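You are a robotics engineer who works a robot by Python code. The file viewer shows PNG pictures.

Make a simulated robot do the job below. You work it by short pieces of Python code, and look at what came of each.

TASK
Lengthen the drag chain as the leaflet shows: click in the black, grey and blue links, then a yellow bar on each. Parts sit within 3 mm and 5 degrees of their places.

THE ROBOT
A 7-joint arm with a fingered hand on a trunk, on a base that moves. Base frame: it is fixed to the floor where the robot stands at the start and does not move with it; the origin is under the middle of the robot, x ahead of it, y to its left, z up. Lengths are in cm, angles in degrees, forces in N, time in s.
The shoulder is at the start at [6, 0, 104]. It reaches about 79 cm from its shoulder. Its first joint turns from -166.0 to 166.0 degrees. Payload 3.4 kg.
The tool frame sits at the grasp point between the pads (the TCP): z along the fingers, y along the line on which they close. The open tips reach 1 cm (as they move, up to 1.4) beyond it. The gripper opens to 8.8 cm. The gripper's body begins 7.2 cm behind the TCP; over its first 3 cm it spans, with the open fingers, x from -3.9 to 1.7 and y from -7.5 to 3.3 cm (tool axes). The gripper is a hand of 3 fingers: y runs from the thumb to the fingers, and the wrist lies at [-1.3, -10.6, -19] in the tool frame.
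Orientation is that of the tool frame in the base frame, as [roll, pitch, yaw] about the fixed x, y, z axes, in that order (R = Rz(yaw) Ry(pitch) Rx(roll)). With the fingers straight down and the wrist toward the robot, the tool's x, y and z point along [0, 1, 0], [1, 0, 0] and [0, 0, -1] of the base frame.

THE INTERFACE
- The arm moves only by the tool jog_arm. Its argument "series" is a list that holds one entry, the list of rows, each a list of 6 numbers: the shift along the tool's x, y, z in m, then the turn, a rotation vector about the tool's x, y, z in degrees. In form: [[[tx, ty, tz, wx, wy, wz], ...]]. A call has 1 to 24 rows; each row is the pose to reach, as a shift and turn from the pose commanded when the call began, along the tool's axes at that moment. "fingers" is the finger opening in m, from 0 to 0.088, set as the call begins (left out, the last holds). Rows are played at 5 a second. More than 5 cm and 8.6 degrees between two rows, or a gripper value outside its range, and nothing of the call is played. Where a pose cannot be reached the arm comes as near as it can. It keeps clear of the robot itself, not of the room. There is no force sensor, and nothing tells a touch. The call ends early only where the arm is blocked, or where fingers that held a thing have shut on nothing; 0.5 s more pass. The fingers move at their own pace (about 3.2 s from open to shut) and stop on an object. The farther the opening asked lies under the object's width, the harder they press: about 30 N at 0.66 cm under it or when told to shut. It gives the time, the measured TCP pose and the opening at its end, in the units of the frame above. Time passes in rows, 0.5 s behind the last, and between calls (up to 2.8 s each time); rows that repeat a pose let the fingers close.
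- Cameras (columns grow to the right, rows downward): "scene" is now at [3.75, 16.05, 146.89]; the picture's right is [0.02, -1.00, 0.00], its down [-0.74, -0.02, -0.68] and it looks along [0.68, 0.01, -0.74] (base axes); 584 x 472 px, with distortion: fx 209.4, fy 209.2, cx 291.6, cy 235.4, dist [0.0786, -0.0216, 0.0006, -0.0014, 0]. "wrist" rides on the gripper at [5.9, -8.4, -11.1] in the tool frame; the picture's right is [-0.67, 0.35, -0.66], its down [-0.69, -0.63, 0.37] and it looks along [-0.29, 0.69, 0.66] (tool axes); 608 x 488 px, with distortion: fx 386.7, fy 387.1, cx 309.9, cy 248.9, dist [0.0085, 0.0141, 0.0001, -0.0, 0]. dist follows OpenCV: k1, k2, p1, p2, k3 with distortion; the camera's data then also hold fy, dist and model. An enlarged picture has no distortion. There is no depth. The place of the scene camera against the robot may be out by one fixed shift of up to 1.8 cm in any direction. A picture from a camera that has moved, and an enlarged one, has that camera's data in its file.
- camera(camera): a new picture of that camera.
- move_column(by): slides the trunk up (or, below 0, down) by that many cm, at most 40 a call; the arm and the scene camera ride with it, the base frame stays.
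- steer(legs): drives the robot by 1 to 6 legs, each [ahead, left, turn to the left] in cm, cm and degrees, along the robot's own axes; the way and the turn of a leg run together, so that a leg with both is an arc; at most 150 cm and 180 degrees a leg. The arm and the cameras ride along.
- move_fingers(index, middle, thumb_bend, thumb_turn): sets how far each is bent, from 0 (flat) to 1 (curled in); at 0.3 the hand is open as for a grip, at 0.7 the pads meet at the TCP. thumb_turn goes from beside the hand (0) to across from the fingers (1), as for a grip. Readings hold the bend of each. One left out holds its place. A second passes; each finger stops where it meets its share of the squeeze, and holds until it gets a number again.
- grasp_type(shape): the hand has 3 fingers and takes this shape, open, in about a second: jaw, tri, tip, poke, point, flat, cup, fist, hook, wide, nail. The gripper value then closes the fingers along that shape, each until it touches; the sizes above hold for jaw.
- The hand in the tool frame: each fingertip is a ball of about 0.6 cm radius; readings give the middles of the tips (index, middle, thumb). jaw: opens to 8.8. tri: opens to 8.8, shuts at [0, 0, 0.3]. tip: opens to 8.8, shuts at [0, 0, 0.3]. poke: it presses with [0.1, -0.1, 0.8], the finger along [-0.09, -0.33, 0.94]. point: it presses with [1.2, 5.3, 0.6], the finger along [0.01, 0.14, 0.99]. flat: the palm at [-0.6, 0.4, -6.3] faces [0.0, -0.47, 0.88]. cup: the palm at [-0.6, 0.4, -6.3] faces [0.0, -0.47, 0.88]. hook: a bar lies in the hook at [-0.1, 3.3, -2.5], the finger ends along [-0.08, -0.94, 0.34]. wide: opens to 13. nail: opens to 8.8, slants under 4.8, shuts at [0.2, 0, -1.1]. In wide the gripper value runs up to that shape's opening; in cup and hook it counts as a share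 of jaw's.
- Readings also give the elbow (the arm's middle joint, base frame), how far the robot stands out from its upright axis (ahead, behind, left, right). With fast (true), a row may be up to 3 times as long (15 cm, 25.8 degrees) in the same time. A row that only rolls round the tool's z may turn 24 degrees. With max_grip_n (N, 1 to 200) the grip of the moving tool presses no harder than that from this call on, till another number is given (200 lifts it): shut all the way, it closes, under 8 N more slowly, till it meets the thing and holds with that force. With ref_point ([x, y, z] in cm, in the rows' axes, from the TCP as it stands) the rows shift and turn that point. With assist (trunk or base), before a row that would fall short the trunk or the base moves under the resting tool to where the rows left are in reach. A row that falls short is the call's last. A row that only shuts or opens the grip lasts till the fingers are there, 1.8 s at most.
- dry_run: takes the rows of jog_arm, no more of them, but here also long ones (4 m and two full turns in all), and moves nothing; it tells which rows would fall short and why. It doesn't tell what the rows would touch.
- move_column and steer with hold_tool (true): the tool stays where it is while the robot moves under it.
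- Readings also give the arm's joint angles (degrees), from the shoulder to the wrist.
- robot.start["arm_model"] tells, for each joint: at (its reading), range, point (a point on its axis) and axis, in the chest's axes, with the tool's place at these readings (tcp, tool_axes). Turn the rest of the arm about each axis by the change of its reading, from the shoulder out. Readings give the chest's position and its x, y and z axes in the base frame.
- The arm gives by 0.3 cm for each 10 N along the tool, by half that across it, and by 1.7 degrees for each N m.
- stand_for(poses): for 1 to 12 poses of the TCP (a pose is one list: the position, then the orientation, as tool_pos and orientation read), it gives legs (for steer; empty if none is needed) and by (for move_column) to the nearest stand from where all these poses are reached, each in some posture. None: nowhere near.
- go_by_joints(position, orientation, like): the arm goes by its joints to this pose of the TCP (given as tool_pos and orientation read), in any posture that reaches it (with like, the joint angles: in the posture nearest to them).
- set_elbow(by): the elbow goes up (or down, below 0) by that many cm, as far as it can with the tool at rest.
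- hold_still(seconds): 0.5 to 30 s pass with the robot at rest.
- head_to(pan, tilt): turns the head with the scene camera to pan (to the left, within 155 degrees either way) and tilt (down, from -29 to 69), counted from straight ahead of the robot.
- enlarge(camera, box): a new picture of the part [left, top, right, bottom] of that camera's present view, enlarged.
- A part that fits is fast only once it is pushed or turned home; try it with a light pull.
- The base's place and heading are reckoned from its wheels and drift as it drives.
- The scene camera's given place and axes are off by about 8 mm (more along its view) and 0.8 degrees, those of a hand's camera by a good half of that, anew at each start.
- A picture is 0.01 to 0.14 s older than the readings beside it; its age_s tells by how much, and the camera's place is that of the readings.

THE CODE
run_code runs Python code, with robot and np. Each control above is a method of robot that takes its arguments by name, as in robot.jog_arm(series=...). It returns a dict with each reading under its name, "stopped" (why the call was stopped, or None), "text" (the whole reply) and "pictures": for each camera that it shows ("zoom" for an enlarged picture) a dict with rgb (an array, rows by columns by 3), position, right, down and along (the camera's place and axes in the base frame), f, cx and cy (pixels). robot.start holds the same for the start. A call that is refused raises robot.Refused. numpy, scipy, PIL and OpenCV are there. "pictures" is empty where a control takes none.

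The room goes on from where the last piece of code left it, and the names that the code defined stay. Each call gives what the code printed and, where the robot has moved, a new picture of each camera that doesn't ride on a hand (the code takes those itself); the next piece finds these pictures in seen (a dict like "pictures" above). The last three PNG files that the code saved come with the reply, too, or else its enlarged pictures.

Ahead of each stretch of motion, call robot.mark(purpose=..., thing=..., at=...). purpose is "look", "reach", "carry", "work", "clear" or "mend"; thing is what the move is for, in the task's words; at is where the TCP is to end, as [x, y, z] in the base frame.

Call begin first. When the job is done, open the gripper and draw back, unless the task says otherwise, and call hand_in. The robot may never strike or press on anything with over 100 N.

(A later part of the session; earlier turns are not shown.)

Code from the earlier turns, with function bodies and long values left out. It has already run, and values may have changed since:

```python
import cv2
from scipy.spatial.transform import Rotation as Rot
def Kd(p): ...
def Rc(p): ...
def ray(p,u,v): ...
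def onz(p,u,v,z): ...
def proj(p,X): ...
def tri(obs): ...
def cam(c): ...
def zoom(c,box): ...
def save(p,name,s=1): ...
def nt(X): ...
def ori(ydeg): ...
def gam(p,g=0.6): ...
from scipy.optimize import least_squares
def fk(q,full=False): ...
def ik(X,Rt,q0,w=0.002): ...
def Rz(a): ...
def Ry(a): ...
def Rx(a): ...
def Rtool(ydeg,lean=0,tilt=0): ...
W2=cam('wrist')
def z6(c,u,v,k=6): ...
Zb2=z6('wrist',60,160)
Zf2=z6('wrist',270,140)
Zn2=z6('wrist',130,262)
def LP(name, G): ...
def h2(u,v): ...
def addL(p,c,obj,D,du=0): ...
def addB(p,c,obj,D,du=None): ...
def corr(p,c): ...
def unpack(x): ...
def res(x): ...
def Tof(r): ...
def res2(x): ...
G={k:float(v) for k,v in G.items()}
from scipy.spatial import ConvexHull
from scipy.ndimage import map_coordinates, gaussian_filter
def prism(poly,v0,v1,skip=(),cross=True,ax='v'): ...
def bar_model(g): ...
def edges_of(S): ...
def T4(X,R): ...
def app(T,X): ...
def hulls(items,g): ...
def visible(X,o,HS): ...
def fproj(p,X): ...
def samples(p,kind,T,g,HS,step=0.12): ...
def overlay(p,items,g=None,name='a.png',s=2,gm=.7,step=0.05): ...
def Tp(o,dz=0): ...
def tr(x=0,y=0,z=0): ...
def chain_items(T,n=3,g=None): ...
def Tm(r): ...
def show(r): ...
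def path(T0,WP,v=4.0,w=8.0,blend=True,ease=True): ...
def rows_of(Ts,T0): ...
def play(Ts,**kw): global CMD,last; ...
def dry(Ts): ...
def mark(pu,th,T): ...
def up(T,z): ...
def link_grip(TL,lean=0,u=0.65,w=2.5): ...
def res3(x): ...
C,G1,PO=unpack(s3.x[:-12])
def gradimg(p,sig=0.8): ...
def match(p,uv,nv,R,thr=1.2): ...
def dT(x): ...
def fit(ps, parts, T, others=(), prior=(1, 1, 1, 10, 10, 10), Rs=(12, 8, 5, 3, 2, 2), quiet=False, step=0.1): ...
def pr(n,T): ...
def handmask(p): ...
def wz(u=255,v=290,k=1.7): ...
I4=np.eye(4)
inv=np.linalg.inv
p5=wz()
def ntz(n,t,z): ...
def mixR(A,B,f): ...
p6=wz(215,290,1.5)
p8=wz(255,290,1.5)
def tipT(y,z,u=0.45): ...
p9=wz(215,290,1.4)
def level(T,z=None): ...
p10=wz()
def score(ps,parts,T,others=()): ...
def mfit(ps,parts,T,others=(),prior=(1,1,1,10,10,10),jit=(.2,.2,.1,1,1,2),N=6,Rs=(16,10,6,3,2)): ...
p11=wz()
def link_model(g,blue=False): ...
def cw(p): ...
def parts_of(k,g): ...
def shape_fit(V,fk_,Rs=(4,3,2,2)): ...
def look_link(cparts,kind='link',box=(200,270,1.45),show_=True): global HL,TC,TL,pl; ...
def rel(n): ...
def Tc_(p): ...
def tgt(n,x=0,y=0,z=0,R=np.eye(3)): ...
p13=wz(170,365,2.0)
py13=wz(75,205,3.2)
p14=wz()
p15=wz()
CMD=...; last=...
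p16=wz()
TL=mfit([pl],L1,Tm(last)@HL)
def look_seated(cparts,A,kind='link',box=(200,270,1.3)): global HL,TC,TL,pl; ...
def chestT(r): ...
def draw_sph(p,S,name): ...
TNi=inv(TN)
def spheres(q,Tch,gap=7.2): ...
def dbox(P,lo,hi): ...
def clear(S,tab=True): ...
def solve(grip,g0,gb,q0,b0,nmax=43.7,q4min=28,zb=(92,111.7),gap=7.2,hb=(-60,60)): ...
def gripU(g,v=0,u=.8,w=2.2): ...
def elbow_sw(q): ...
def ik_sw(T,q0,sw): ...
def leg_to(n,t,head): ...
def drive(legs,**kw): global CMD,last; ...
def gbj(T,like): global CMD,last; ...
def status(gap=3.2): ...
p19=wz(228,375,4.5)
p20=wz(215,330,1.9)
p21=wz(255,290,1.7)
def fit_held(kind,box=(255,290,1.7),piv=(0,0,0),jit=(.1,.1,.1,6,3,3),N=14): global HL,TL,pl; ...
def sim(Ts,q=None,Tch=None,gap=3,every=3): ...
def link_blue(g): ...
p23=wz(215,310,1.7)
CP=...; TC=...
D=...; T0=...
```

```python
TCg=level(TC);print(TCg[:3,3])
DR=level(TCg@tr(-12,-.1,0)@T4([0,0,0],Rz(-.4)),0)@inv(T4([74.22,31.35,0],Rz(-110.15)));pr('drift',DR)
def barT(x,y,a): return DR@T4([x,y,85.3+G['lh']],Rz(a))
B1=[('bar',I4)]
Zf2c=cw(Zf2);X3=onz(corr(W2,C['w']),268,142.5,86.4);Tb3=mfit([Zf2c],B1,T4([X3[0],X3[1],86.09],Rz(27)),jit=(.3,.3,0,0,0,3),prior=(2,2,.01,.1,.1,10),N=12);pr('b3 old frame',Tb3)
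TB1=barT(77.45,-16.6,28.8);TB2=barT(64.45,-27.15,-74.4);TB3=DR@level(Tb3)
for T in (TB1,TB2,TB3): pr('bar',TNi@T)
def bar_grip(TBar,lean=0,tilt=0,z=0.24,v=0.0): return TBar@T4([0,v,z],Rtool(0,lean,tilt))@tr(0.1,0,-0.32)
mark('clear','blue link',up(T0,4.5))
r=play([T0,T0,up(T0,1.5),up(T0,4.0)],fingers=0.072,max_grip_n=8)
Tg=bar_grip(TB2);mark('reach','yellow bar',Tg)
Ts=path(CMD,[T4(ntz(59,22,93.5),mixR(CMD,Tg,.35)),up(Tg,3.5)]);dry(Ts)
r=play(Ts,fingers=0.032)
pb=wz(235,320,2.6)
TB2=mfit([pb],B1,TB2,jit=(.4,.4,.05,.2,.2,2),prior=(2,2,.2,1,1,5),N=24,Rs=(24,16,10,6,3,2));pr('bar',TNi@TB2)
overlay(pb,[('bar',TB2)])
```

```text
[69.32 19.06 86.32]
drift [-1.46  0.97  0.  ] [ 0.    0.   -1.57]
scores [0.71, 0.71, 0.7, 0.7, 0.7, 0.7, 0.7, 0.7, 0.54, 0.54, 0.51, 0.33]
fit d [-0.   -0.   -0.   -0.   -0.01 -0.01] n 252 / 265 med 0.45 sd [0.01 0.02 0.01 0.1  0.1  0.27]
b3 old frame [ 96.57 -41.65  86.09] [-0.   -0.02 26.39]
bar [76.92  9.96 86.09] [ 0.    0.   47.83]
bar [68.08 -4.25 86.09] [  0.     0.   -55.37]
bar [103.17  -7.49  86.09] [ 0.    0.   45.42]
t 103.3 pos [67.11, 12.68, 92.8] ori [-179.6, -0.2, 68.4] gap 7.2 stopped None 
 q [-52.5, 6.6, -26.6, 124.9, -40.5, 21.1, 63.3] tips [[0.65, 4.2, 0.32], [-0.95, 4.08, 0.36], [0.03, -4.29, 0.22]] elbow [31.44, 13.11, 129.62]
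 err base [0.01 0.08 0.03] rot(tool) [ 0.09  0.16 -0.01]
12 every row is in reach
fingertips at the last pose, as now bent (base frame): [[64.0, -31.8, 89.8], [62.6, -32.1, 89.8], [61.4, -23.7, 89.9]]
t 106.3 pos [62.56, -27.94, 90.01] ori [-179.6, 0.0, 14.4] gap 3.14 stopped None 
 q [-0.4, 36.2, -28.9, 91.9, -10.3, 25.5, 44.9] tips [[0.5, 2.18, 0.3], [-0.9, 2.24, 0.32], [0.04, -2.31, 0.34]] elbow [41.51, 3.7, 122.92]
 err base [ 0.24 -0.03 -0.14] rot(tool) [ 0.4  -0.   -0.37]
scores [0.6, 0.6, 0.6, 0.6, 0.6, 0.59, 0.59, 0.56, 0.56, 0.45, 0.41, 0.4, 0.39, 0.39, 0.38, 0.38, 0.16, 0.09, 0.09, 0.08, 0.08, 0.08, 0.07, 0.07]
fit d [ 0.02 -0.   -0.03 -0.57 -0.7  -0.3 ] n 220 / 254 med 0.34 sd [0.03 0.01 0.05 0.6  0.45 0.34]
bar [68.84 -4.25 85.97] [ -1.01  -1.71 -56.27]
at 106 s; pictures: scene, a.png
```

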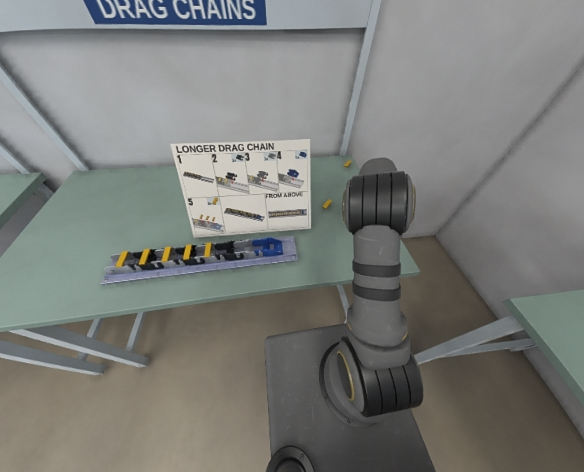

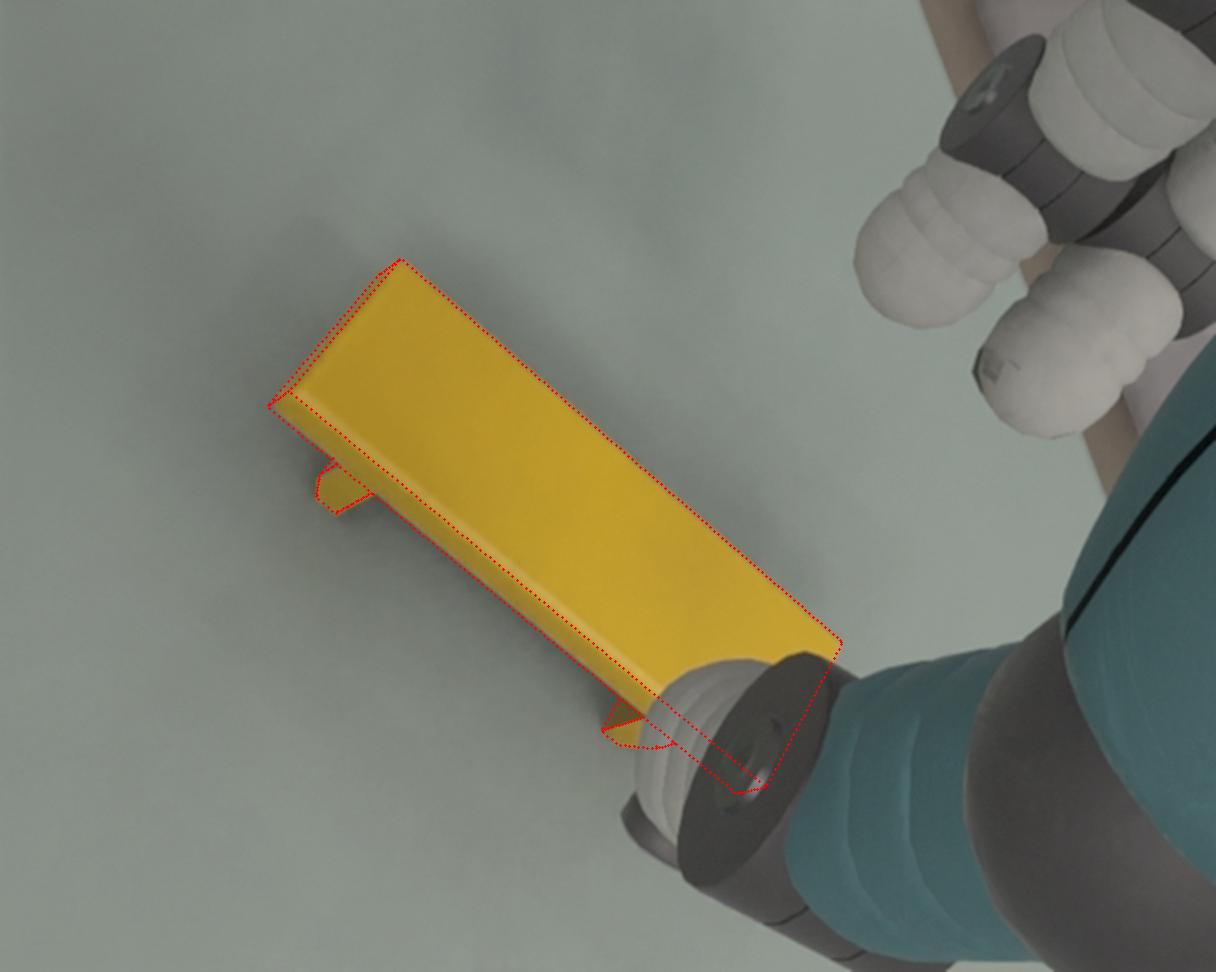

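```python
GB=dict(bl=2.68,bw=0.8,bt=0.5,lh=0.8,l0=1.55,l1=1.925,l2=1.765,l3=.37,lw=0.78,r=0.08,r2=0.03)
def bar_core(g):
    r=g['r'];s=g['r2']
    S=[prism([(-g['bw']+r,r),(g['bw']-r,r),(g['bw']-r,g['bt']-r),(-g['bw']+r,g['bt']-r)],-g['bl']+r,g['bl']-r)]
    for sg in (1,-1): S.append(prism([(sg*(g['l0']+s),0),(sg*(g['l1']-s),0),(sg*(g['l1']-s),-g['l3']),(sg*(g['l2']-s),-g['lh']+s),(sg*(g['l0']+s),-g['lh']+s)],-g['lw']+s,g['lw']-s,ax='u',skip=(0,)))
    return S
def yel(p):
    if '_y' not in p:
        a=cv2.GaussianBlur(p['rgb'].astype(np.float32),(0,0),1.0);p['_y']=(a[...,0]-a[...,2])/(a[...,0]+a[...,2]+10)
    return p['_y']
def bar_obs(p,T,g,R,others=()):
    S=bar_core(g);E=edges_of(S);own=np.concatenate([[i]*len(s[1]) for i,s in enumerate(S)]);L=np.linalg.norm(E[:,1]-E[:,0],axis=1);ii=[];ff=[]
    for i,l in enumerate(L):
        n=max(1,int(l/.06));ii+=[i]*n;ff+=list((np.arange(n)+.5)/n)
    ii=np.array(ii);ff=np.array(ff);d=E[ii,1]-E[ii,0];Xl=E[ii,0]+d*ff[:,None];X=app(T,Xl);uv=fproj(p,X)
    tv=fproj(p,app(T,Xl+.01*d/L[ii,None]))-uv;tv/=np.linalg.norm(tv,axis=1)[:,None];nv=np.c_[-tv[:,1],tv[:,0]]
    H2=[ConvexHull(fproj(p,app(T,V_))).equations for V_,_ in S];cen=np.array([fproj(p,app(T,V_)).mean(0) for V_,_ in S])
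    nv*=np.sign(((uv-cen[own[ii]])*nv).sum(1))[:,None]
    N3=np.cross(d@T[:3,:3].T,X-p['position']);N3/=np.linalg.norm(N3,axis=1)[:,None]
    N3*=np.sign(((fproj(p,X+.01*N3)-uv)*nv).sum(1))[:,None];rad=np.where(own[ii]==0,g['r'],g['r2'])
    us=fproj(p,X+rad[:,None]*N3);ok=np.ones(len(uv),bool);pxr=g['r']*p['f']/np.linalg.norm(X-p['position'],axis=1)
    for j,h in enumerate(H2):
        ok&=np.where(own[ii]==j,(uv@h[:,:2].T+h[:,2]).max(1)>-.05,(us@h[:,:2].T+h[:,2]).max(1)>(pxr+2.5 if j==0 else 4))
    hh,ww=p['rgb'].shape[:2];ok&=(us[:,0]>6)&(us[:,1]>6)&(us[:,0]<ww-7)&(us[:,1]<hh-7)
    if len(others): ok&=visible(X+(rad[:,None]+.02)*N3,p['position'],hulls(others,G))
    ii,ff,us,nv,N3=ii[ok],ff[ok],us[ok],nv[ok],N3[ok]
    ts=np.arange(-R-2,R+2.01,.5);P=us[:,None]+ts[None,:,None]*nv[:,None];Y=map_coordinates(yel(p),[P[...,1],P[...,0]],order=1,mode='nearest')
    cr=(Y[:,:-1]>.25)&(Y[:,1:]<=.25);k=np.where(cr,np.abs(ts[:-1]),1e3).argmin(1);ok=cr.any(1);u1=us+ts[k][:,None]*nv
    dd,o2,b=match(p,u1,nv,2,2.5);ok&=o2;u1=u1+dd[:,None]*nv
    if 'mask' in p: ok&=~p['mask'][np.clip(u1[:,1].astype(int),0,hh-1),np.clip(u1[:,0].astype(int),0,ww-1)]
    return ii[ok],ff[ok],u1[ok],nv[ok],N3[ok],own[ii[ok]]==0,len(ii)
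def bar_res(p,T,g,M,E=None):
    ii,ff,u1,nv,N3,top,_=M;E=edges_of(bar_core(g)) if E is None else E
    X=app(T,E[ii,0]*(1-ff[:,None])+E[ii,1]*ff[:,None])+np.where(top,g['r'],g['r2'])[:,None]*N3
    return ((fproj(p,X)-u1)*nv).sum(1)
def rob(e,sc): return np.sign(e)*np.sqrt(np.log1p((e/sc)**2))
def bfit(ps,T,prior=(1,1,1,10,10,10),Rs=(40,25,15,8,4,3,2),others=(),extra=None,quiet=False):
    x=np.zeros(6);prior=np.array(prior,float);E=edges_of(bar_core(GB))
    for R in Rs:
        Ms=[bar_obs(p,T@dT(x),GB,R,others) for p in ps];sc=max(.6,R/3)
        f=lambda x:np.concatenate([bar_res(p,T@dT(x),GB,M,E) for p,M in zip(ps,Ms)])
        s=least_squares(lambda x:np.r_[rob(f(x),sc),3*x/prior,(3*np.array(extra(T@dT(x))) if extra else [])],x);x=s.x
    e=f(x)
    if not quiet: print('bfit d',x,'n',int((np.abs(e)<1.5).sum()),'/',sum(M[-1] for M in Ms),'med',round(float(np.median(np.abs(e))),2),'sd',np.sqrt(np.diag(np.linalg.inv(s.jac.T@s.jac)))*3)
    return T@dT(x)
def bover(p,T,name='a.png',items=()):
    im=cv2.resize(gam(p),None,fx=2,fy=2,interpolation=cv2.INTER_CUBIC);ii,ff,u1,nv,N3,top,_=M=bar_obs(p,T,GB,4,items);e=bar_res(p,T,GB,M)
    for u in u1+e[:,None]*nv: cv2.circle(im,tuple(np.round(u*2+.5).astype(int)),1,(255,0,0),-1)
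    HS=hulls(list(items)+[('bar',T)],G)
    for k,A in items:
        for u in samples(p,k,A,G,HS,.1)[2]: cv2.circle(im,tuple(np.round(u*2+.5).astype(int)),1,(0,255,255),-1)
    save(im,name)
FLAT=(2,2,.02,.1,.1,10)
VB=[[pb,level(TB2,86.1)],[cw(py13),T4([77.25,-16.55,86.1],Rz(28.7))],[cw(Zb2),T4([77.45,-16.6,86.1],Rz(28.8))],[cw(Zn2),T4([64.45,-27.15,86.1],Rz(-74.4))],[Zf2c,level(Tb3,86.1)]]
for v in VB: v[1]=bfit([v[0]],v[1],FLAT)
kb=list(GB);g0=np.array([GB[k] for k in kb])
for it in range(3):
    Ms=[bar_obs(p,T,GB,3) for p,T in VB];T0s=[level(T,86.1) for p,T in VB]
    def f(x):
        g=dict(zip(kb,x[:len(kb)]));xs=x[len(kb):].reshape(-1,6)
        return np.r_[np.concatenate([rob(bar_res(v[0],T@dT(a),g,M),.7) for v,T,a,M in zip(VB,T0s,xs,Ms)]),(x[:len(kb)]-g0)/.02,np.ravel(3*xs/[3,3,.07,.2,.2,10])]
    s=least_squares(f,np.r_[[GB[k] for k in kb],np.zeros(6*len(VB))]);GB=dict(zip(kb,map(float,s.x[:len(kb)])))
    for v,T,a in zip(VB,T0s,s.x[len(kb):].reshape(-1,6)): v[1]=T@dT(a)
print({k:round(v,3) for k,v in GB.items()})
for p,T in VB: pr('free',bfit([p],T,Rs=(3,2)))
TB2=bfit([pb],level(VB[0][1],86.1),FLAT);pr('bar',TB2);bover(pb,TB2);bover(*VB[1],name='b.png')
```

```text
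bfit d [-0.07  0.01 -0.02  0.01  0.02  0.42] n 177 / 250 med 0.53 sd [0.01 0.01 0.02 0.1  0.1  0.18]
bfit d [ 0.53  0.18  0.01  0.   -0.02 -1.07] n 114 / 256 med 0.47 sd [0.01 0.01 0.02 0.1  0.1  0.14]
bfit d [-0.11  0.12 -0.   -0.    0.02 -0.15] n 249 / 254 med 0.34 sd [0.01 0.01 0.02 0.1  0.1  0.19]
bfit d [-0.08 -0.13 -0.   -0.   -0.01 -0.78] n 241 / 242 med 0.46 sd [0.01 0.01 0.02 0.1  0.1  0.16]
bfit d [ 0.01 -0.03 -0.    0.03  0.01  0.08] n 232 / 232 med 0.4 sd [0.02 0.02 0.02 0.09 0.1  0.32]
{'bl': 2.681, 'bw': 0.793, 'bt': 0.511, 'lh': 0.78, 'l0': 1.531, 'l1': 1.931, 'l2': 1.791, 'l3': 0.409, 'lw': 0.76, 'r': 0.091, 'r2': 0.038}
bfit d [ 0.01 -0.01 -0.02  0.03 -0.08  0.02] n 185 / 247 med 0.1 sd [0.03 0.02 0.06 0.76 0.84 0.43]
free [ 62.94 -28.17  86.02] [  0.05  -0.07 -76.39]
bfit d [-0.24 -0.02  0.41  0.85  0.69  0.47] n 245 / 253 med 0.23 sd [0.02 0.01 0.04 0.69 0.53 0.39]
free [ 77.37 -16.31  86.64] [ 0.86  0.62 28.1 ]
bfit d [-0.01  0.01  0.02 -0.04  0.27 -0.03] n 248 / 252 med 0.09 sd [0.09 0.04 0.13 0.64 0.68 0.46]
free [ 77.27 -16.55  86.13] [-0.07  0.29 28.57]
bfit d [ 0.01  0.02 -0.05  0.21 -0.01  0.06] n 237 / 238 med 0.1 sd [0.04 0.06 0.15 0.64 0.72 0.22]
free [ 64.33 -27.11  86.04] [  0.21  -0.02 -75.09]
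bfit d [ 0.23 -0.26 -0.27 -0.18  0.23 -0.23] n 229 / 229 med 0.08 sd [0.23 0.27 0.27 0.47 0.91 0.46]
free [ 96.95 -41.82  85.8 ] [-0.09  0.26 26.13]
bfit d [-0.02  0.01 -0.01  0.01  0.01  0.  ] n 181 / 247 med 0.2 sd [0.01 0.01 0.02 0.1  0.1  0.15]
bar [ 62.95 -28.13  86.09] [  0.01   0.01 -76.41]
at 106 s; pictures: a.png, b.png
```

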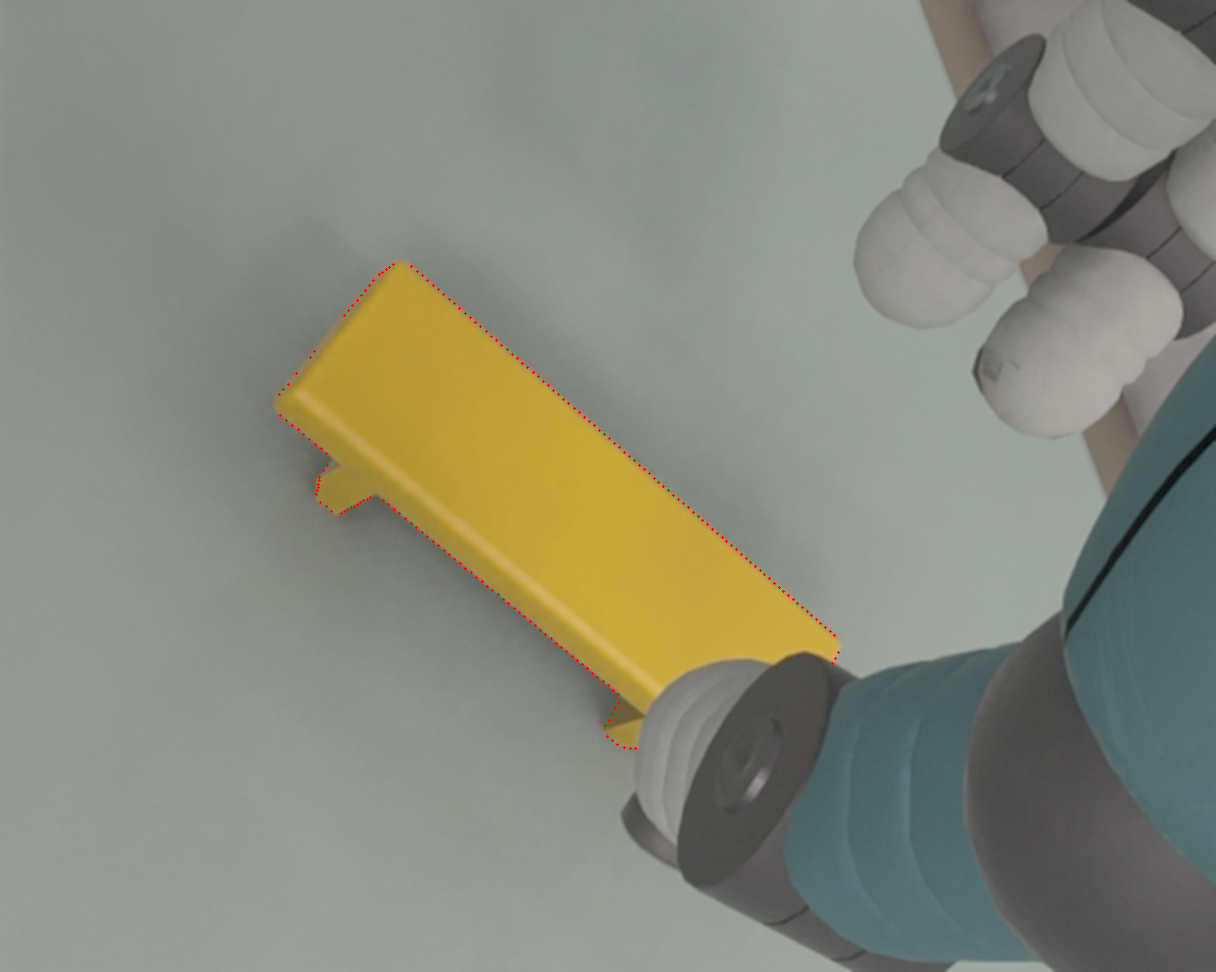

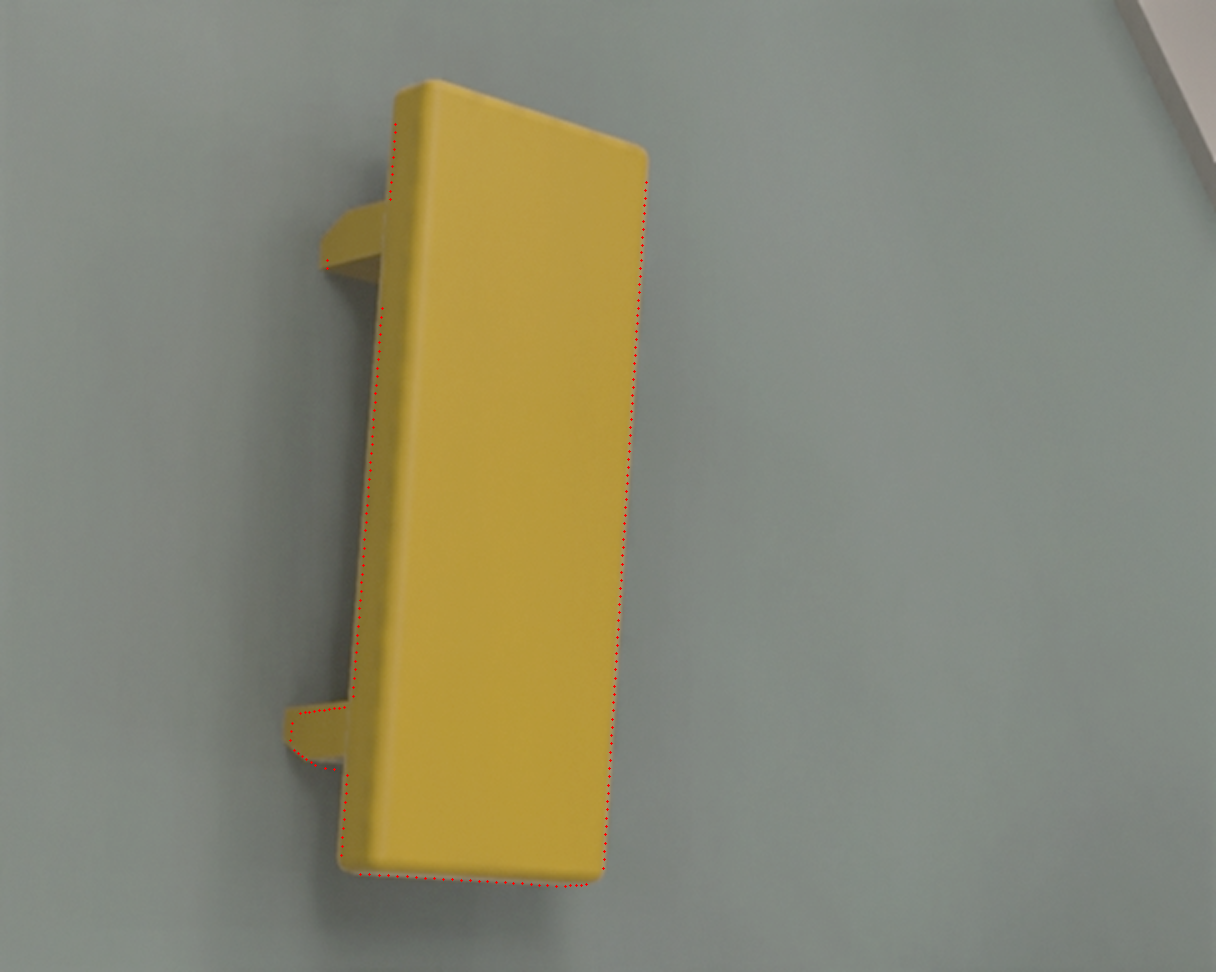

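```python
CT=np.mean([(inv(p['tool'])@Tc_(p))[:3,3] for p in (p5,p6,p8,p9,p10,p11,p13,p14,p15,p16,p19,p20,p21,p23,pb)],0)
CR=Rot.from_matrix([(inv(p['tool'])@Tc_(p))[:3,:3] for p in (p5,p6,p8,p9,p10,p11,p13,p14,p15,p16,p19,p20,p21,p23,pb)]).mean().as_matrix();TCAM=T4(CT,CR);print(CT)
def toolc(p): return Tc_(p)@inv(TCAM)
print('by camera',toolc(pb)[:3,3]-CMD[:3,3])
TB2=level(TB2,86.07);Tg=bar_grip(TB2)
e=0.5*(toolc(pb)[:3,3]+Tm(last)[:3,3])-CMD[:3,3]
Tg=tr(*(-0.6*e))@Tg
r=play(path(CMD,[up(Tg,2),Tg],v=1.5))
pb=wz(265,300,2.8)
T=bfit([pb],TB2,(2,2,.3,.5,.5,10));pr('bar',T);pr('tool in bar',inv(T)@toolc(pb));print(app(inv(T)@toolc(pb),np.array(last['fingertips'])));bover(pb,T)
```

```text
[  5.4   -8.13 -11.42]
by camera [ 0.05 -0.09 -0.05]
t 107.5 pos [62.96, -28.17, 86.53] ori [-179.7, 0.2, 13.8] gap 3.14 stopped None 
 q [-0.6, 41.5, -29.1, 91.1, -9.6, 21.9, 47.5] tips [[0.5, 2.18, 0.3], [-0.9, 2.24, 0.32], [0.04, -2.31, 0.34]] elbow [42.96, 3.43, 121.65]
 err base [ 0.   -0.1  -0.16] rot(tool) [ 0.3  -0.2  -0.21]
bfit d [-0.14  0.13 -0.02 -0.    0.22  0.16] n 177 / 250 med 0.1 sd [0.03 0.01 0.04 0.44 0.41 0.34]
bar [ 63.04 -27.97  86.05] [ -0.     0.22 -76.24]
tool in bar [ 0.01 -0.04  0.53] [-179.92    0.12   90.06]
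[[ 2.19  0.46  0.22]
 [ 2.25 -0.94  0.21]
 [-2.3  -0.    0.19]]
at 107 s; pictures: scene, a.png
```

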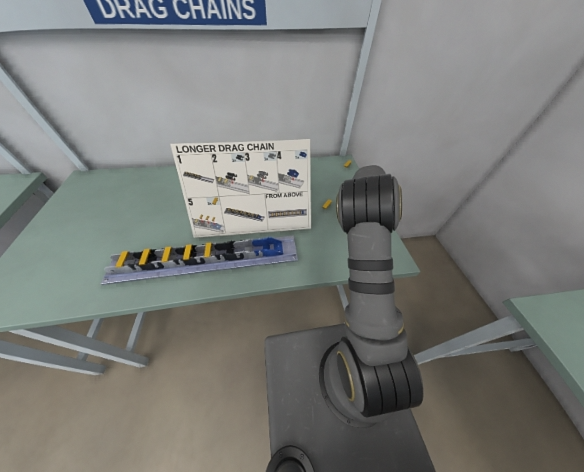

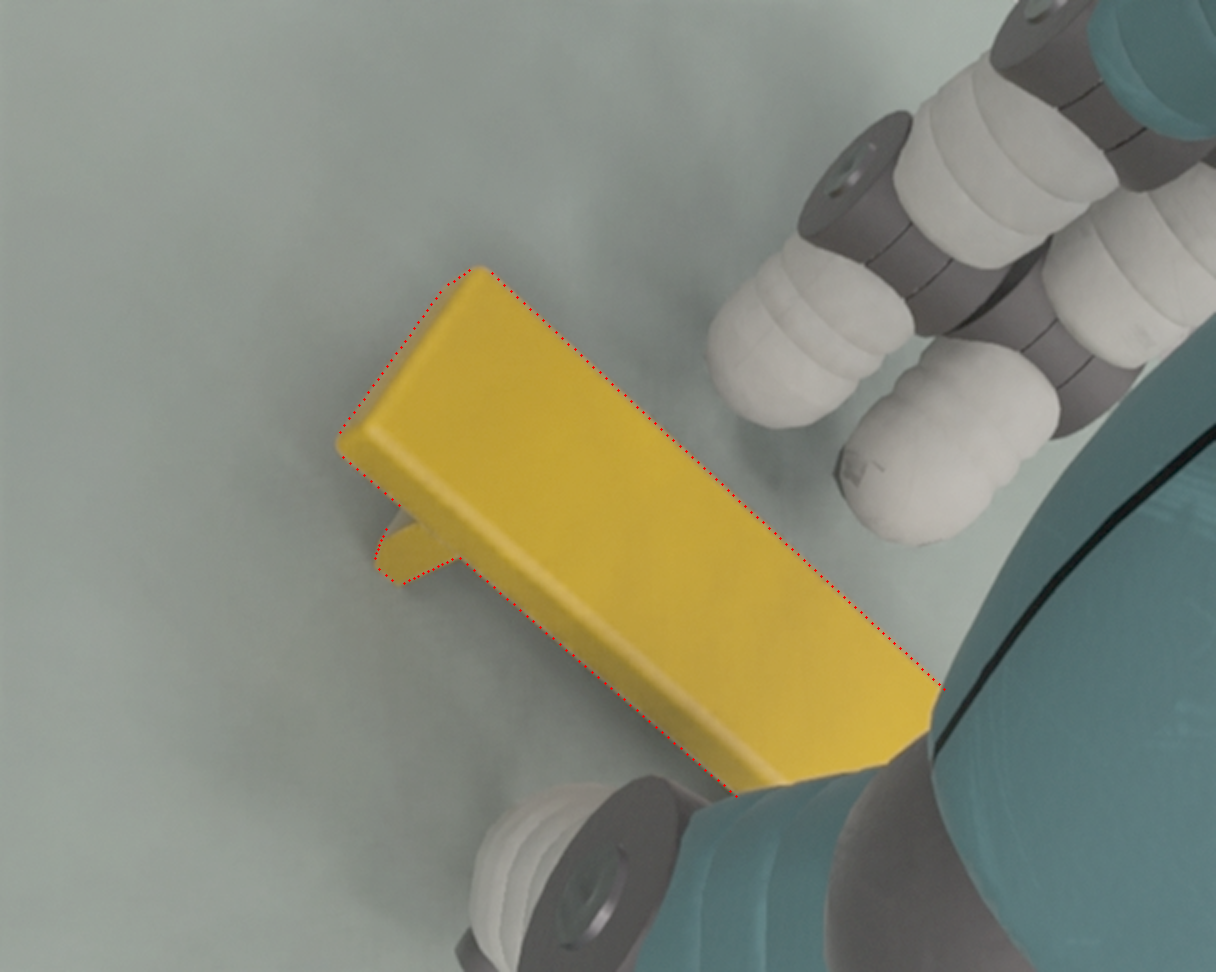

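```python
r=play([CMD],fingers=0.0,max_grip_n=8)
HB=inv(toolc(pb))@T
def held_bar(show_=True,others=()):
    global HB,pb,TL
    pb=wz(265,300,2.8);Tt=toolc(pb);tips=app(Tt,np.array(last['fingertips']))
    def ex(T): 
        u=app(inv(T),tips)[:,0];return [(0.64*u[0]+0.36*u[1]+u[2])/2/0.06]
    TL=bfit([pb],Tt@HB,(1,1,1,10,15,15),Rs=(25,15,8,4,3,2),others=others,extra=ex);HB=inv(Tt)@TL;pr('tool in bar',inv(HB));print(app(inv(TL),tips).round(2).tolist())
    if show_: bover(pb,TL,items=others)
held_bar()
TCk=TCg@tr(-6);Tseat=TCk@tr(0,0,G['H'])
mark('carry','yellow bar',Tseat@inv(HB))
r=play([up(CMD,0.8),up(CMD,1.8),up(CMD,3.0)])
held_bar()
```

```text
t 109.0 pos [62.96, -28.16, 86.57] ori [-179.7, 0.1, 13.8] gap 1.07 stopped None 
 q [-0.6, 41.5, -29.1, 91.1, -9.6, 21.9, 47.4] tips [[0.56, 1.06, 0.37], [-0.89, 1.19, 0.27], [0.02, -1.41, 0.22]] elbow [42.96, 3.43, 121.65]
 err base [ 0.   -0.09 -0.12] rot(tool) [ 0.3  -0.1  -0.21]
bfit d [-0.22 -0.01 -0.03  0.4  -0.28  4.36] n 122 / 247 med 0.32 sd [0.03 0.02 0.05 0.94 0.76 0.64]
tool in bar [ 0.23 -0.04  0.55] [-179.65    0.53   85.7 ]
[[1.33, 0.44, 0.17], [1.35, -1.02, 0.28], [-1.18, 0.08, 0.34]]
t 110.1 pos [63.03, -28.1, 89.63] ori [-179.7, 0.1, 13.8] gap 0.98 stopped None 
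 q [-0.6, 38.0, -29.0, 90.1, -9.8, 25.8, 45.7] tips [[0.46, 0.73, 0.33], [-0.95, 0.99, 0.21], [-0.12, -0.96, 0.16]] elbow [42.25, 3.74, 122.72]
 err base [ 0.07 -0.03 -0.06] rot(tool) [ 0.3  -0.1  -0.21]
bfit d [ 0.37 -0.37 -1.05 -7.71 -8.87  1.86] n 83 / 243 med 0.12 sd [0.06 0.03 0.09 1.78 1.48 0.96]
tool in bar [0.12 0.11 1.63] [-170.08   -6.32   83.35]
[[0.84, 0.54, 1.23], [0.95, -0.9, 1.15], [-0.86, 0.1, 1.63]]
at 110 s; pictures: scene, a.png
```

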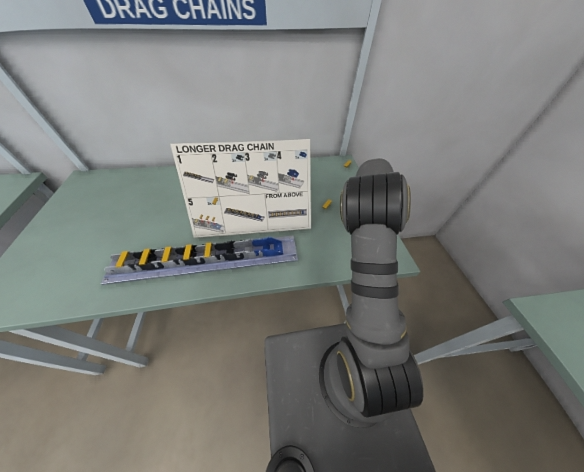

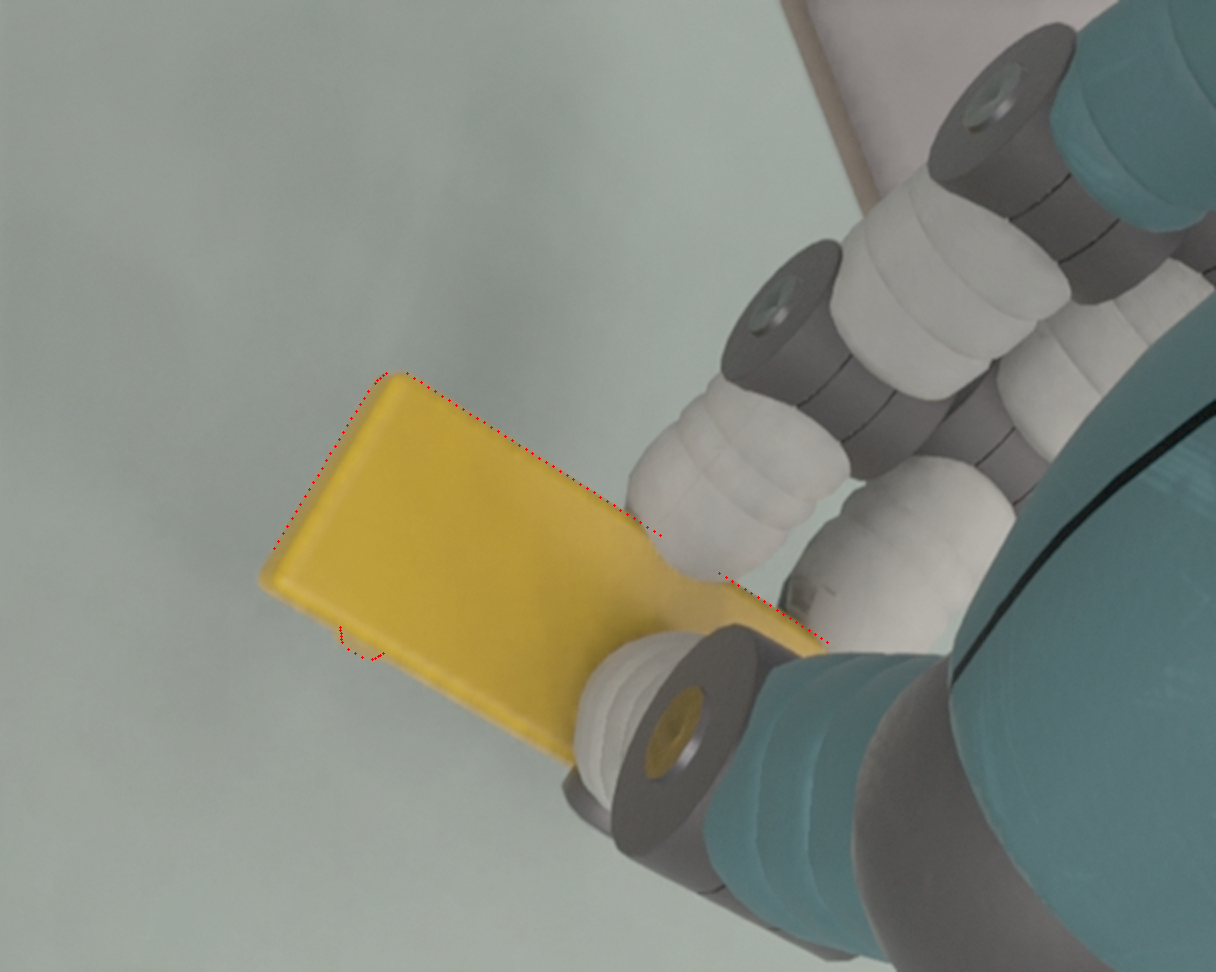

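```python
pb_a=pb
pb=wz(255,310,2.2);save(gam(pb),'a.png',2)
Zs=corr(z6('scene',365,225),C['s']);save(gam(Zs),'b.png',1)
```

```text
at 110 s; pictures: a.png, b.png
```

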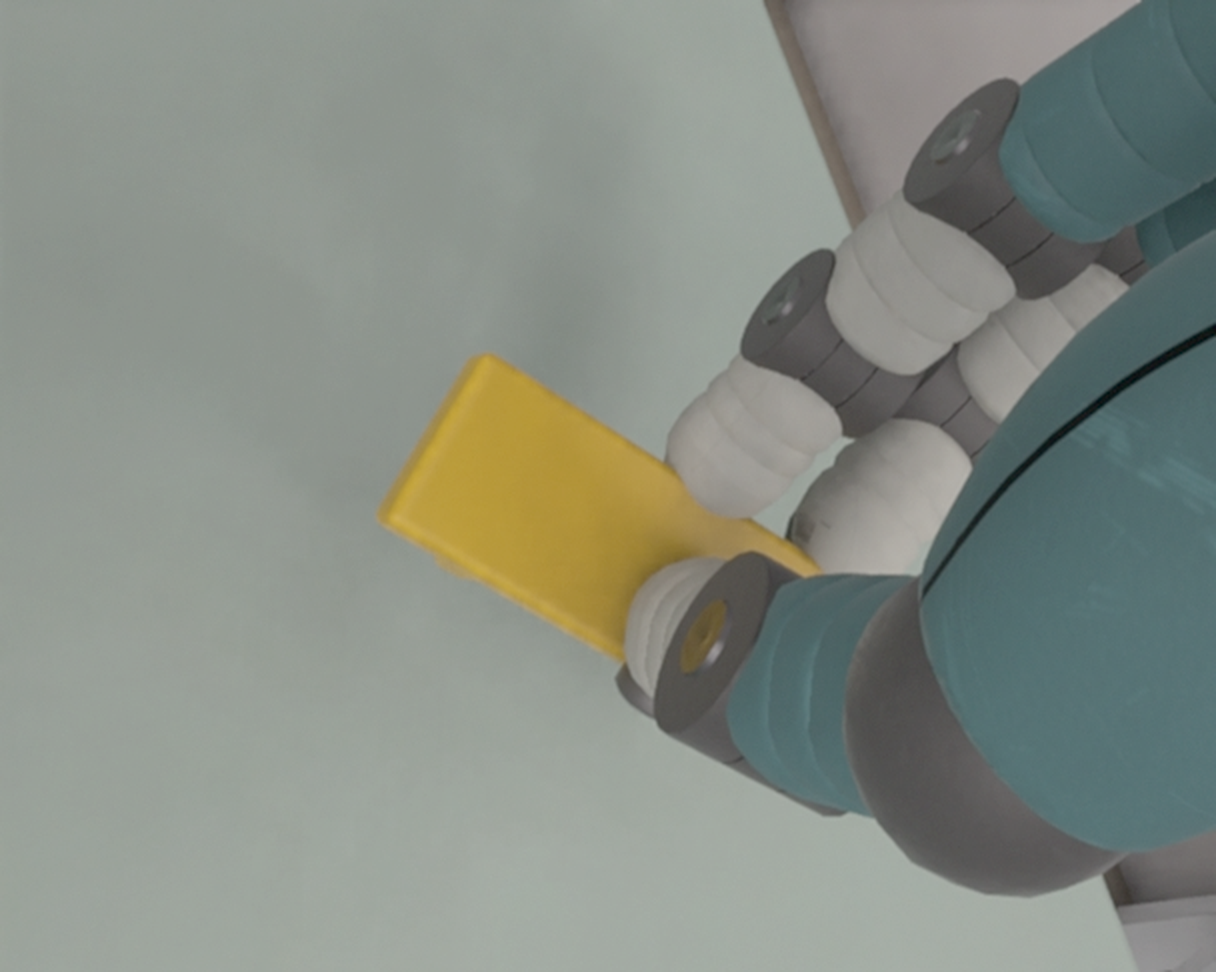

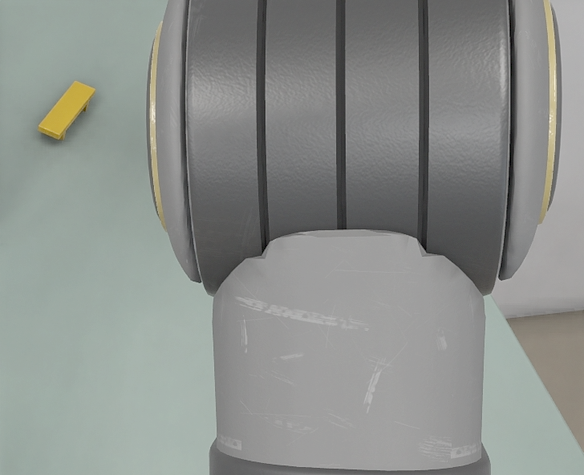

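```python
Tt=toolc(pb);tips=app(Tt,np.array(last['fingertips']))
def bscore(p,T,others=()):
    M=bar_obs(p,T,GB,2,others);return float(np.exp(-.5*(bar_res(p,T,GB,M)/.6)**2).sum())
out=[]
for dz in (0.55,1.0,1.6):
    for a in (-45,-30,-15,0,15,30):
        T0=Tt@inv(T4([0,0,dz],Rz(-7)@Rtool(0)))@tr(0,0,.25)@T4([0,0,0],Ry(a))@tr(0,0,-.25)
        T=bfit([pb],T0,(1,1,1,20,20,20),Rs=(25,15,8,4,3,2),quiet=True);out.append((bscore(pb,T),T))
out.sort(key=lambda b:-b[0])
for sc,T in out[:6]: pr(round(sc),inv(T)@Tt);print('    ',app(inv(T),tips).round(2).tolist())
T=out[0][1];overlay(pb,[('bar',T)]);pr('bar',T)
```

```text
113 [0.55 0.01 0.8 ] [-161.91    0.66   80.96]
     [[1.21, 0.37, 0.25], [1.27, -1.07, 0.3], [-0.42, 0.05, 0.94]]
113 [0.55 0.01 0.79] [-161.83    0.68   80.96]
     [[1.21, 0.37, 0.25], [1.27, -1.07, 0.3], [-0.41, 0.05, 0.94]]
113 [0.55 0.01 0.8 ] [-161.87    0.67   80.96]
     [[1.21, 0.37, 0.25], [1.27, -1.07, 0.3], [-0.42, 0.05, 0.94]]
113 [0.55 0.01 0.79] [-161.81    0.64   80.97]
     [[1.21, 0.37, 0.24], [1.27, -1.07, 0.29], [-0.41, 0.04, 0.94]]
113 [0.55 0.01 0.8 ] [-161.96    0.62   80.97]
     [[1.21, 0.37, 0.25], [1.27, -1.07, 0.3], [-0.42, 0.05, 0.94]]
113 [0.55 0.01 0.79] [-161.89    0.62   80.98]
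     [[1.21, 0.37, 0.25], [1.27, -1.07, 0.3], [-0.42, 0.04, 0.94]]
bar [ 62.91 -28.    88.58] [ -2.2  -17.73 -66.77]
at 110 s; pictures: a.png
```

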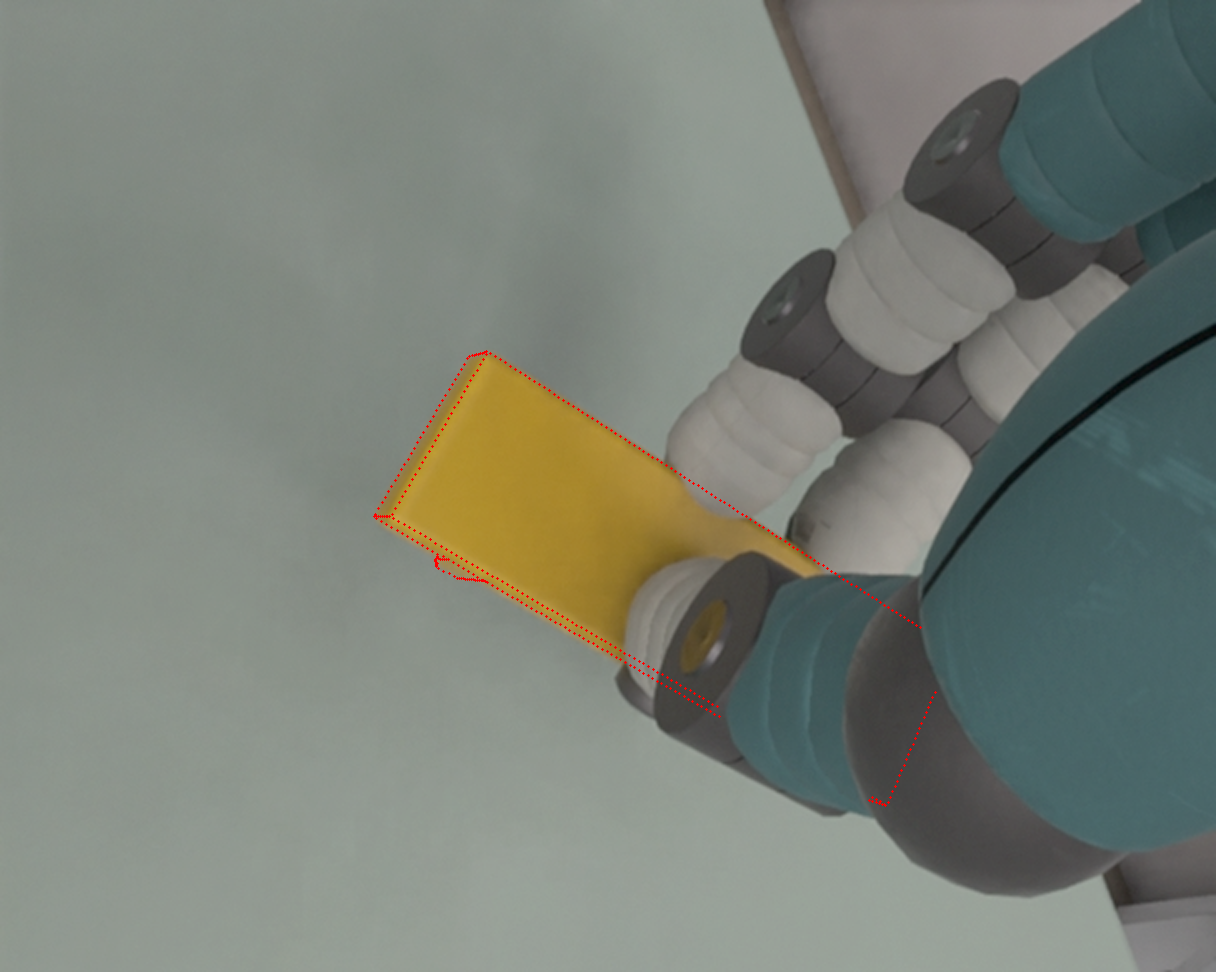

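```python
mark('mend','yellow bar',up(CMD,-2.3))
r=play([up(CMD,-1.6),up(CMD,-2.3)])
pb=wz(255,310,2.2);save(gam(pb),'b.png',1)
r=play([CMD],fingers=0.032)
pb=wz(255,310,2.2);save(gam(pb),'a.png',1.5)
```

```text
t 111.0 pos [63.12, -28.19, 87.34] ori [-179.7, 0.1, 13.8] gap 0.98 stopped None 
 q [-0.6, 40.7, -29.1, 90.6, -9.5, 22.9, 46.9] tips [[0.46, 0.73, 0.33], [-0.95, 0.99, 0.21], [-0.12, -0.96, 0.16]] elbow [43.02, 3.38, 121.82]
 err base [ 0.16 -0.12 -0.05] rot(tool) [ 0.3  -0.1  -0.21]
t 112.6 pos [63.14, -28.17, 87.33] ori [-179.7, 0.1, 13.8] gap 2.95 stopped None 
 q [-0.6, 40.7, -29.1, 90.6, -9.5, 23.0, 46.9] tips [[0.49, 2.1, 0.36], [-0.98, 2.2, 0.27], [0.02, -2.18, 0.28]] elbow [43.02, 3.38, 121.82]
 err base [ 0.18 -0.1  -0.06] rot(tool) [ 0.3  -0.1  -0.21]
at 113 s; pictures: scene, b.png, a.png
```

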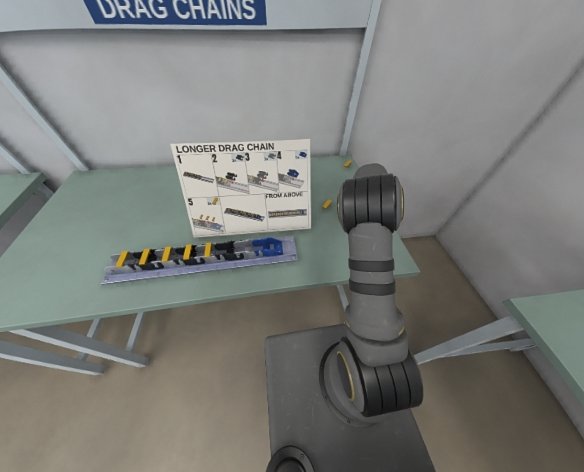

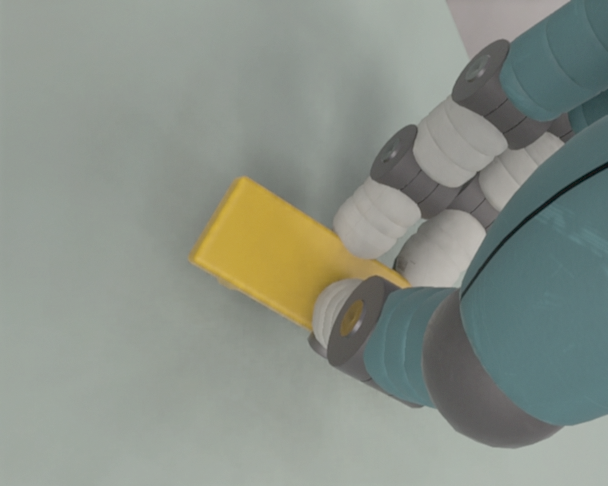

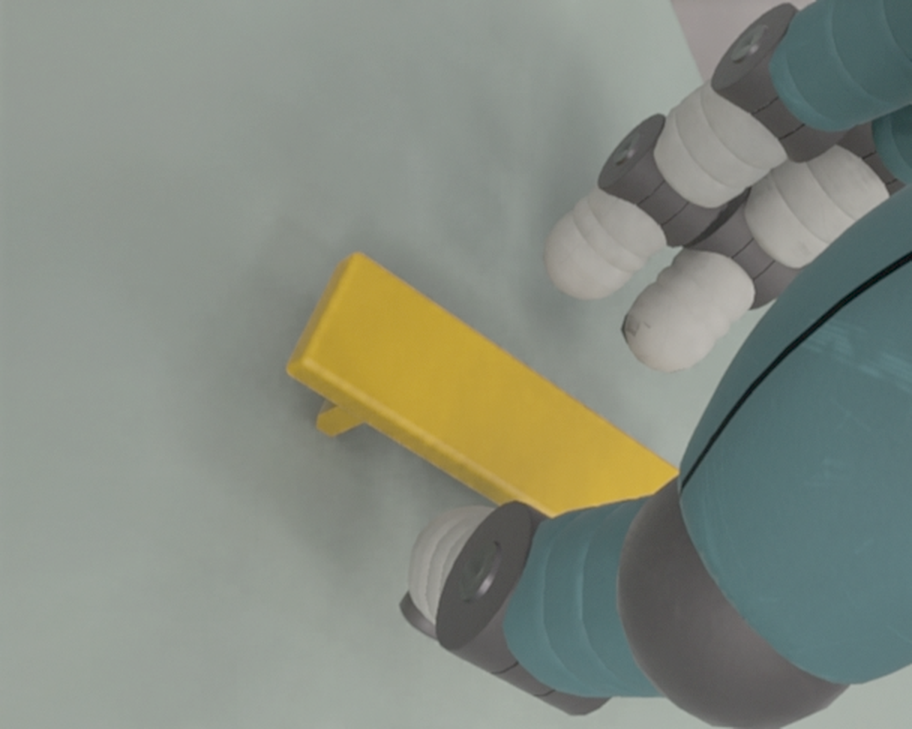

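```python
TB2=bfit([pb],T4([63,-28,86.07],Rz(-68)),(2,2,.15,.3,.3,10));pr('bar',TB2)
def bar_grip(TBar,lean=0,tilt=3,z=0.07,v=0.0,yaw=-3): return TBar@T4([0,v,z],Rtool(yaw,lean,-tilt))@tr(0.1,0.08,-0.3)
print(app(bar_grip(I4),np.array([[0.56, 1.06, 0.37], [-0.89, 1.19, 0.27], [0.02, -1.41, 0.22]])))
def viaC(Tdes,p): return Tdes@inv(toolc(p))@CMD   # command that brings the camera-read tool to Tdes
Tg=viaC(bar_grip(TB2),pb);mark('mend','yellow bar',Tg)
r=play([T4(up(Tg,.45)[:3,3],mixR(CMD,Tg,.6)),Tg])
pb=wz(265,300,2.8);T=bfit([pb],TB2,(2,2,.3,.5,.5,10));print(app(inv(T)@toolc(pb),np.array(last['fingertips'])))
HB=inv(toolc(pb))@T
r=play([CMD],fingers=0.0,max_grip_n=5)
def held_bar(show_=True,others=(),con=False):
    global HB,pb,TL
    pb=wz(265,300,2.8);Tt=toolc(pb);tips=app(Tt,np.array(last['fingertips']))
    def ex(T): 
        u=app(inv(T),tips)[:,0];return [(0.64*u[0]+0.36*u[1]+u[2])/2/0.06]
    TL=bfit([pb],Tt@HB,(1,1,1,10,15,15),Rs=(25,15,8,4,3,2),others=others,extra=ex if con else None);HB=inv(Tt)@TL;pr('tool in bar',inv(HB));print(app(inv(TL),tips).round(2).tolist())
    if show_: bover(pb,TL,items=others)
held_bar()
```

```text
bfit d [ 0.11  0.05 -0.09  0.    0.06  0.13] n 175 / 243 med 0.09 sd [0.03 0.02 0.05 0.29 0.28 0.24]
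bar [ 63.09 -28.09  85.98] [  0.     0.06 -67.87]
[[ 1.18  0.6   0.06]
 [ 1.22 -0.86  0.17]
 [-1.32  0.19  0.08]]
t 113.5 pos [63.14, -28.1, 86.35] ori [176.8, -0.1, 18.7] gap 2.96 stopped None 
 q [-2.1, 40.7, -30.3, 95.1, -11.6, 14.3, 46.0] tips [[0.5, 2.26, 0.33], [-0.98, 2.2, 0.27], [0.03, -2.29, 0.23]] elbow [43.08, 3.39, 121.86]
 err base [ 0.13 -0.04 -0.06] rot(tool) [0.1  0.1  0.16]
bfit d [ 0.02  0.02  0.02 -0.05  0.24 -0.02] n 167 / 250 med 0.15 sd [0.03 0.01 0.04 0.43 0.4  0.37]
[[ 2.38  0.49  0.14]
 [ 2.23 -0.98  0.19]
 [-2.18  0.28 -0.04]]
t 114.9 pos [63.13, -28.09, 86.36] ori [176.8, -0.1, 18.7] gap 0.96 stopped None 
 q [-2.1, 40.7, -30.3, 95.1, -11.6, 14.4, 46.0] tips [[0.6, 0.89, 0.42], [-0.99, 1.16, 0.33], [0.02, -1.51, 0.32]] elbow [43.08, 3.39, 121.86]
 err base [ 0.12 -0.03 -0.05] rot(tool) [0.1  0.1  0.16]
bfit d [-0.24  0.04  0.07  0.19 -0.81  2.87] n 130 / 247 med 0.17 sd [0.04 0.02 0.05 0.84 0.66 0.66]
tool in bar [0.33 0.06 0.26] [177.32   0.14  83.88]
[[1.3, 0.56, -0.12], [1.39, -1.05, -0.02], [-1.15, 0.24, -0.14]]
at 115 s; pictures: scene, a.png
```

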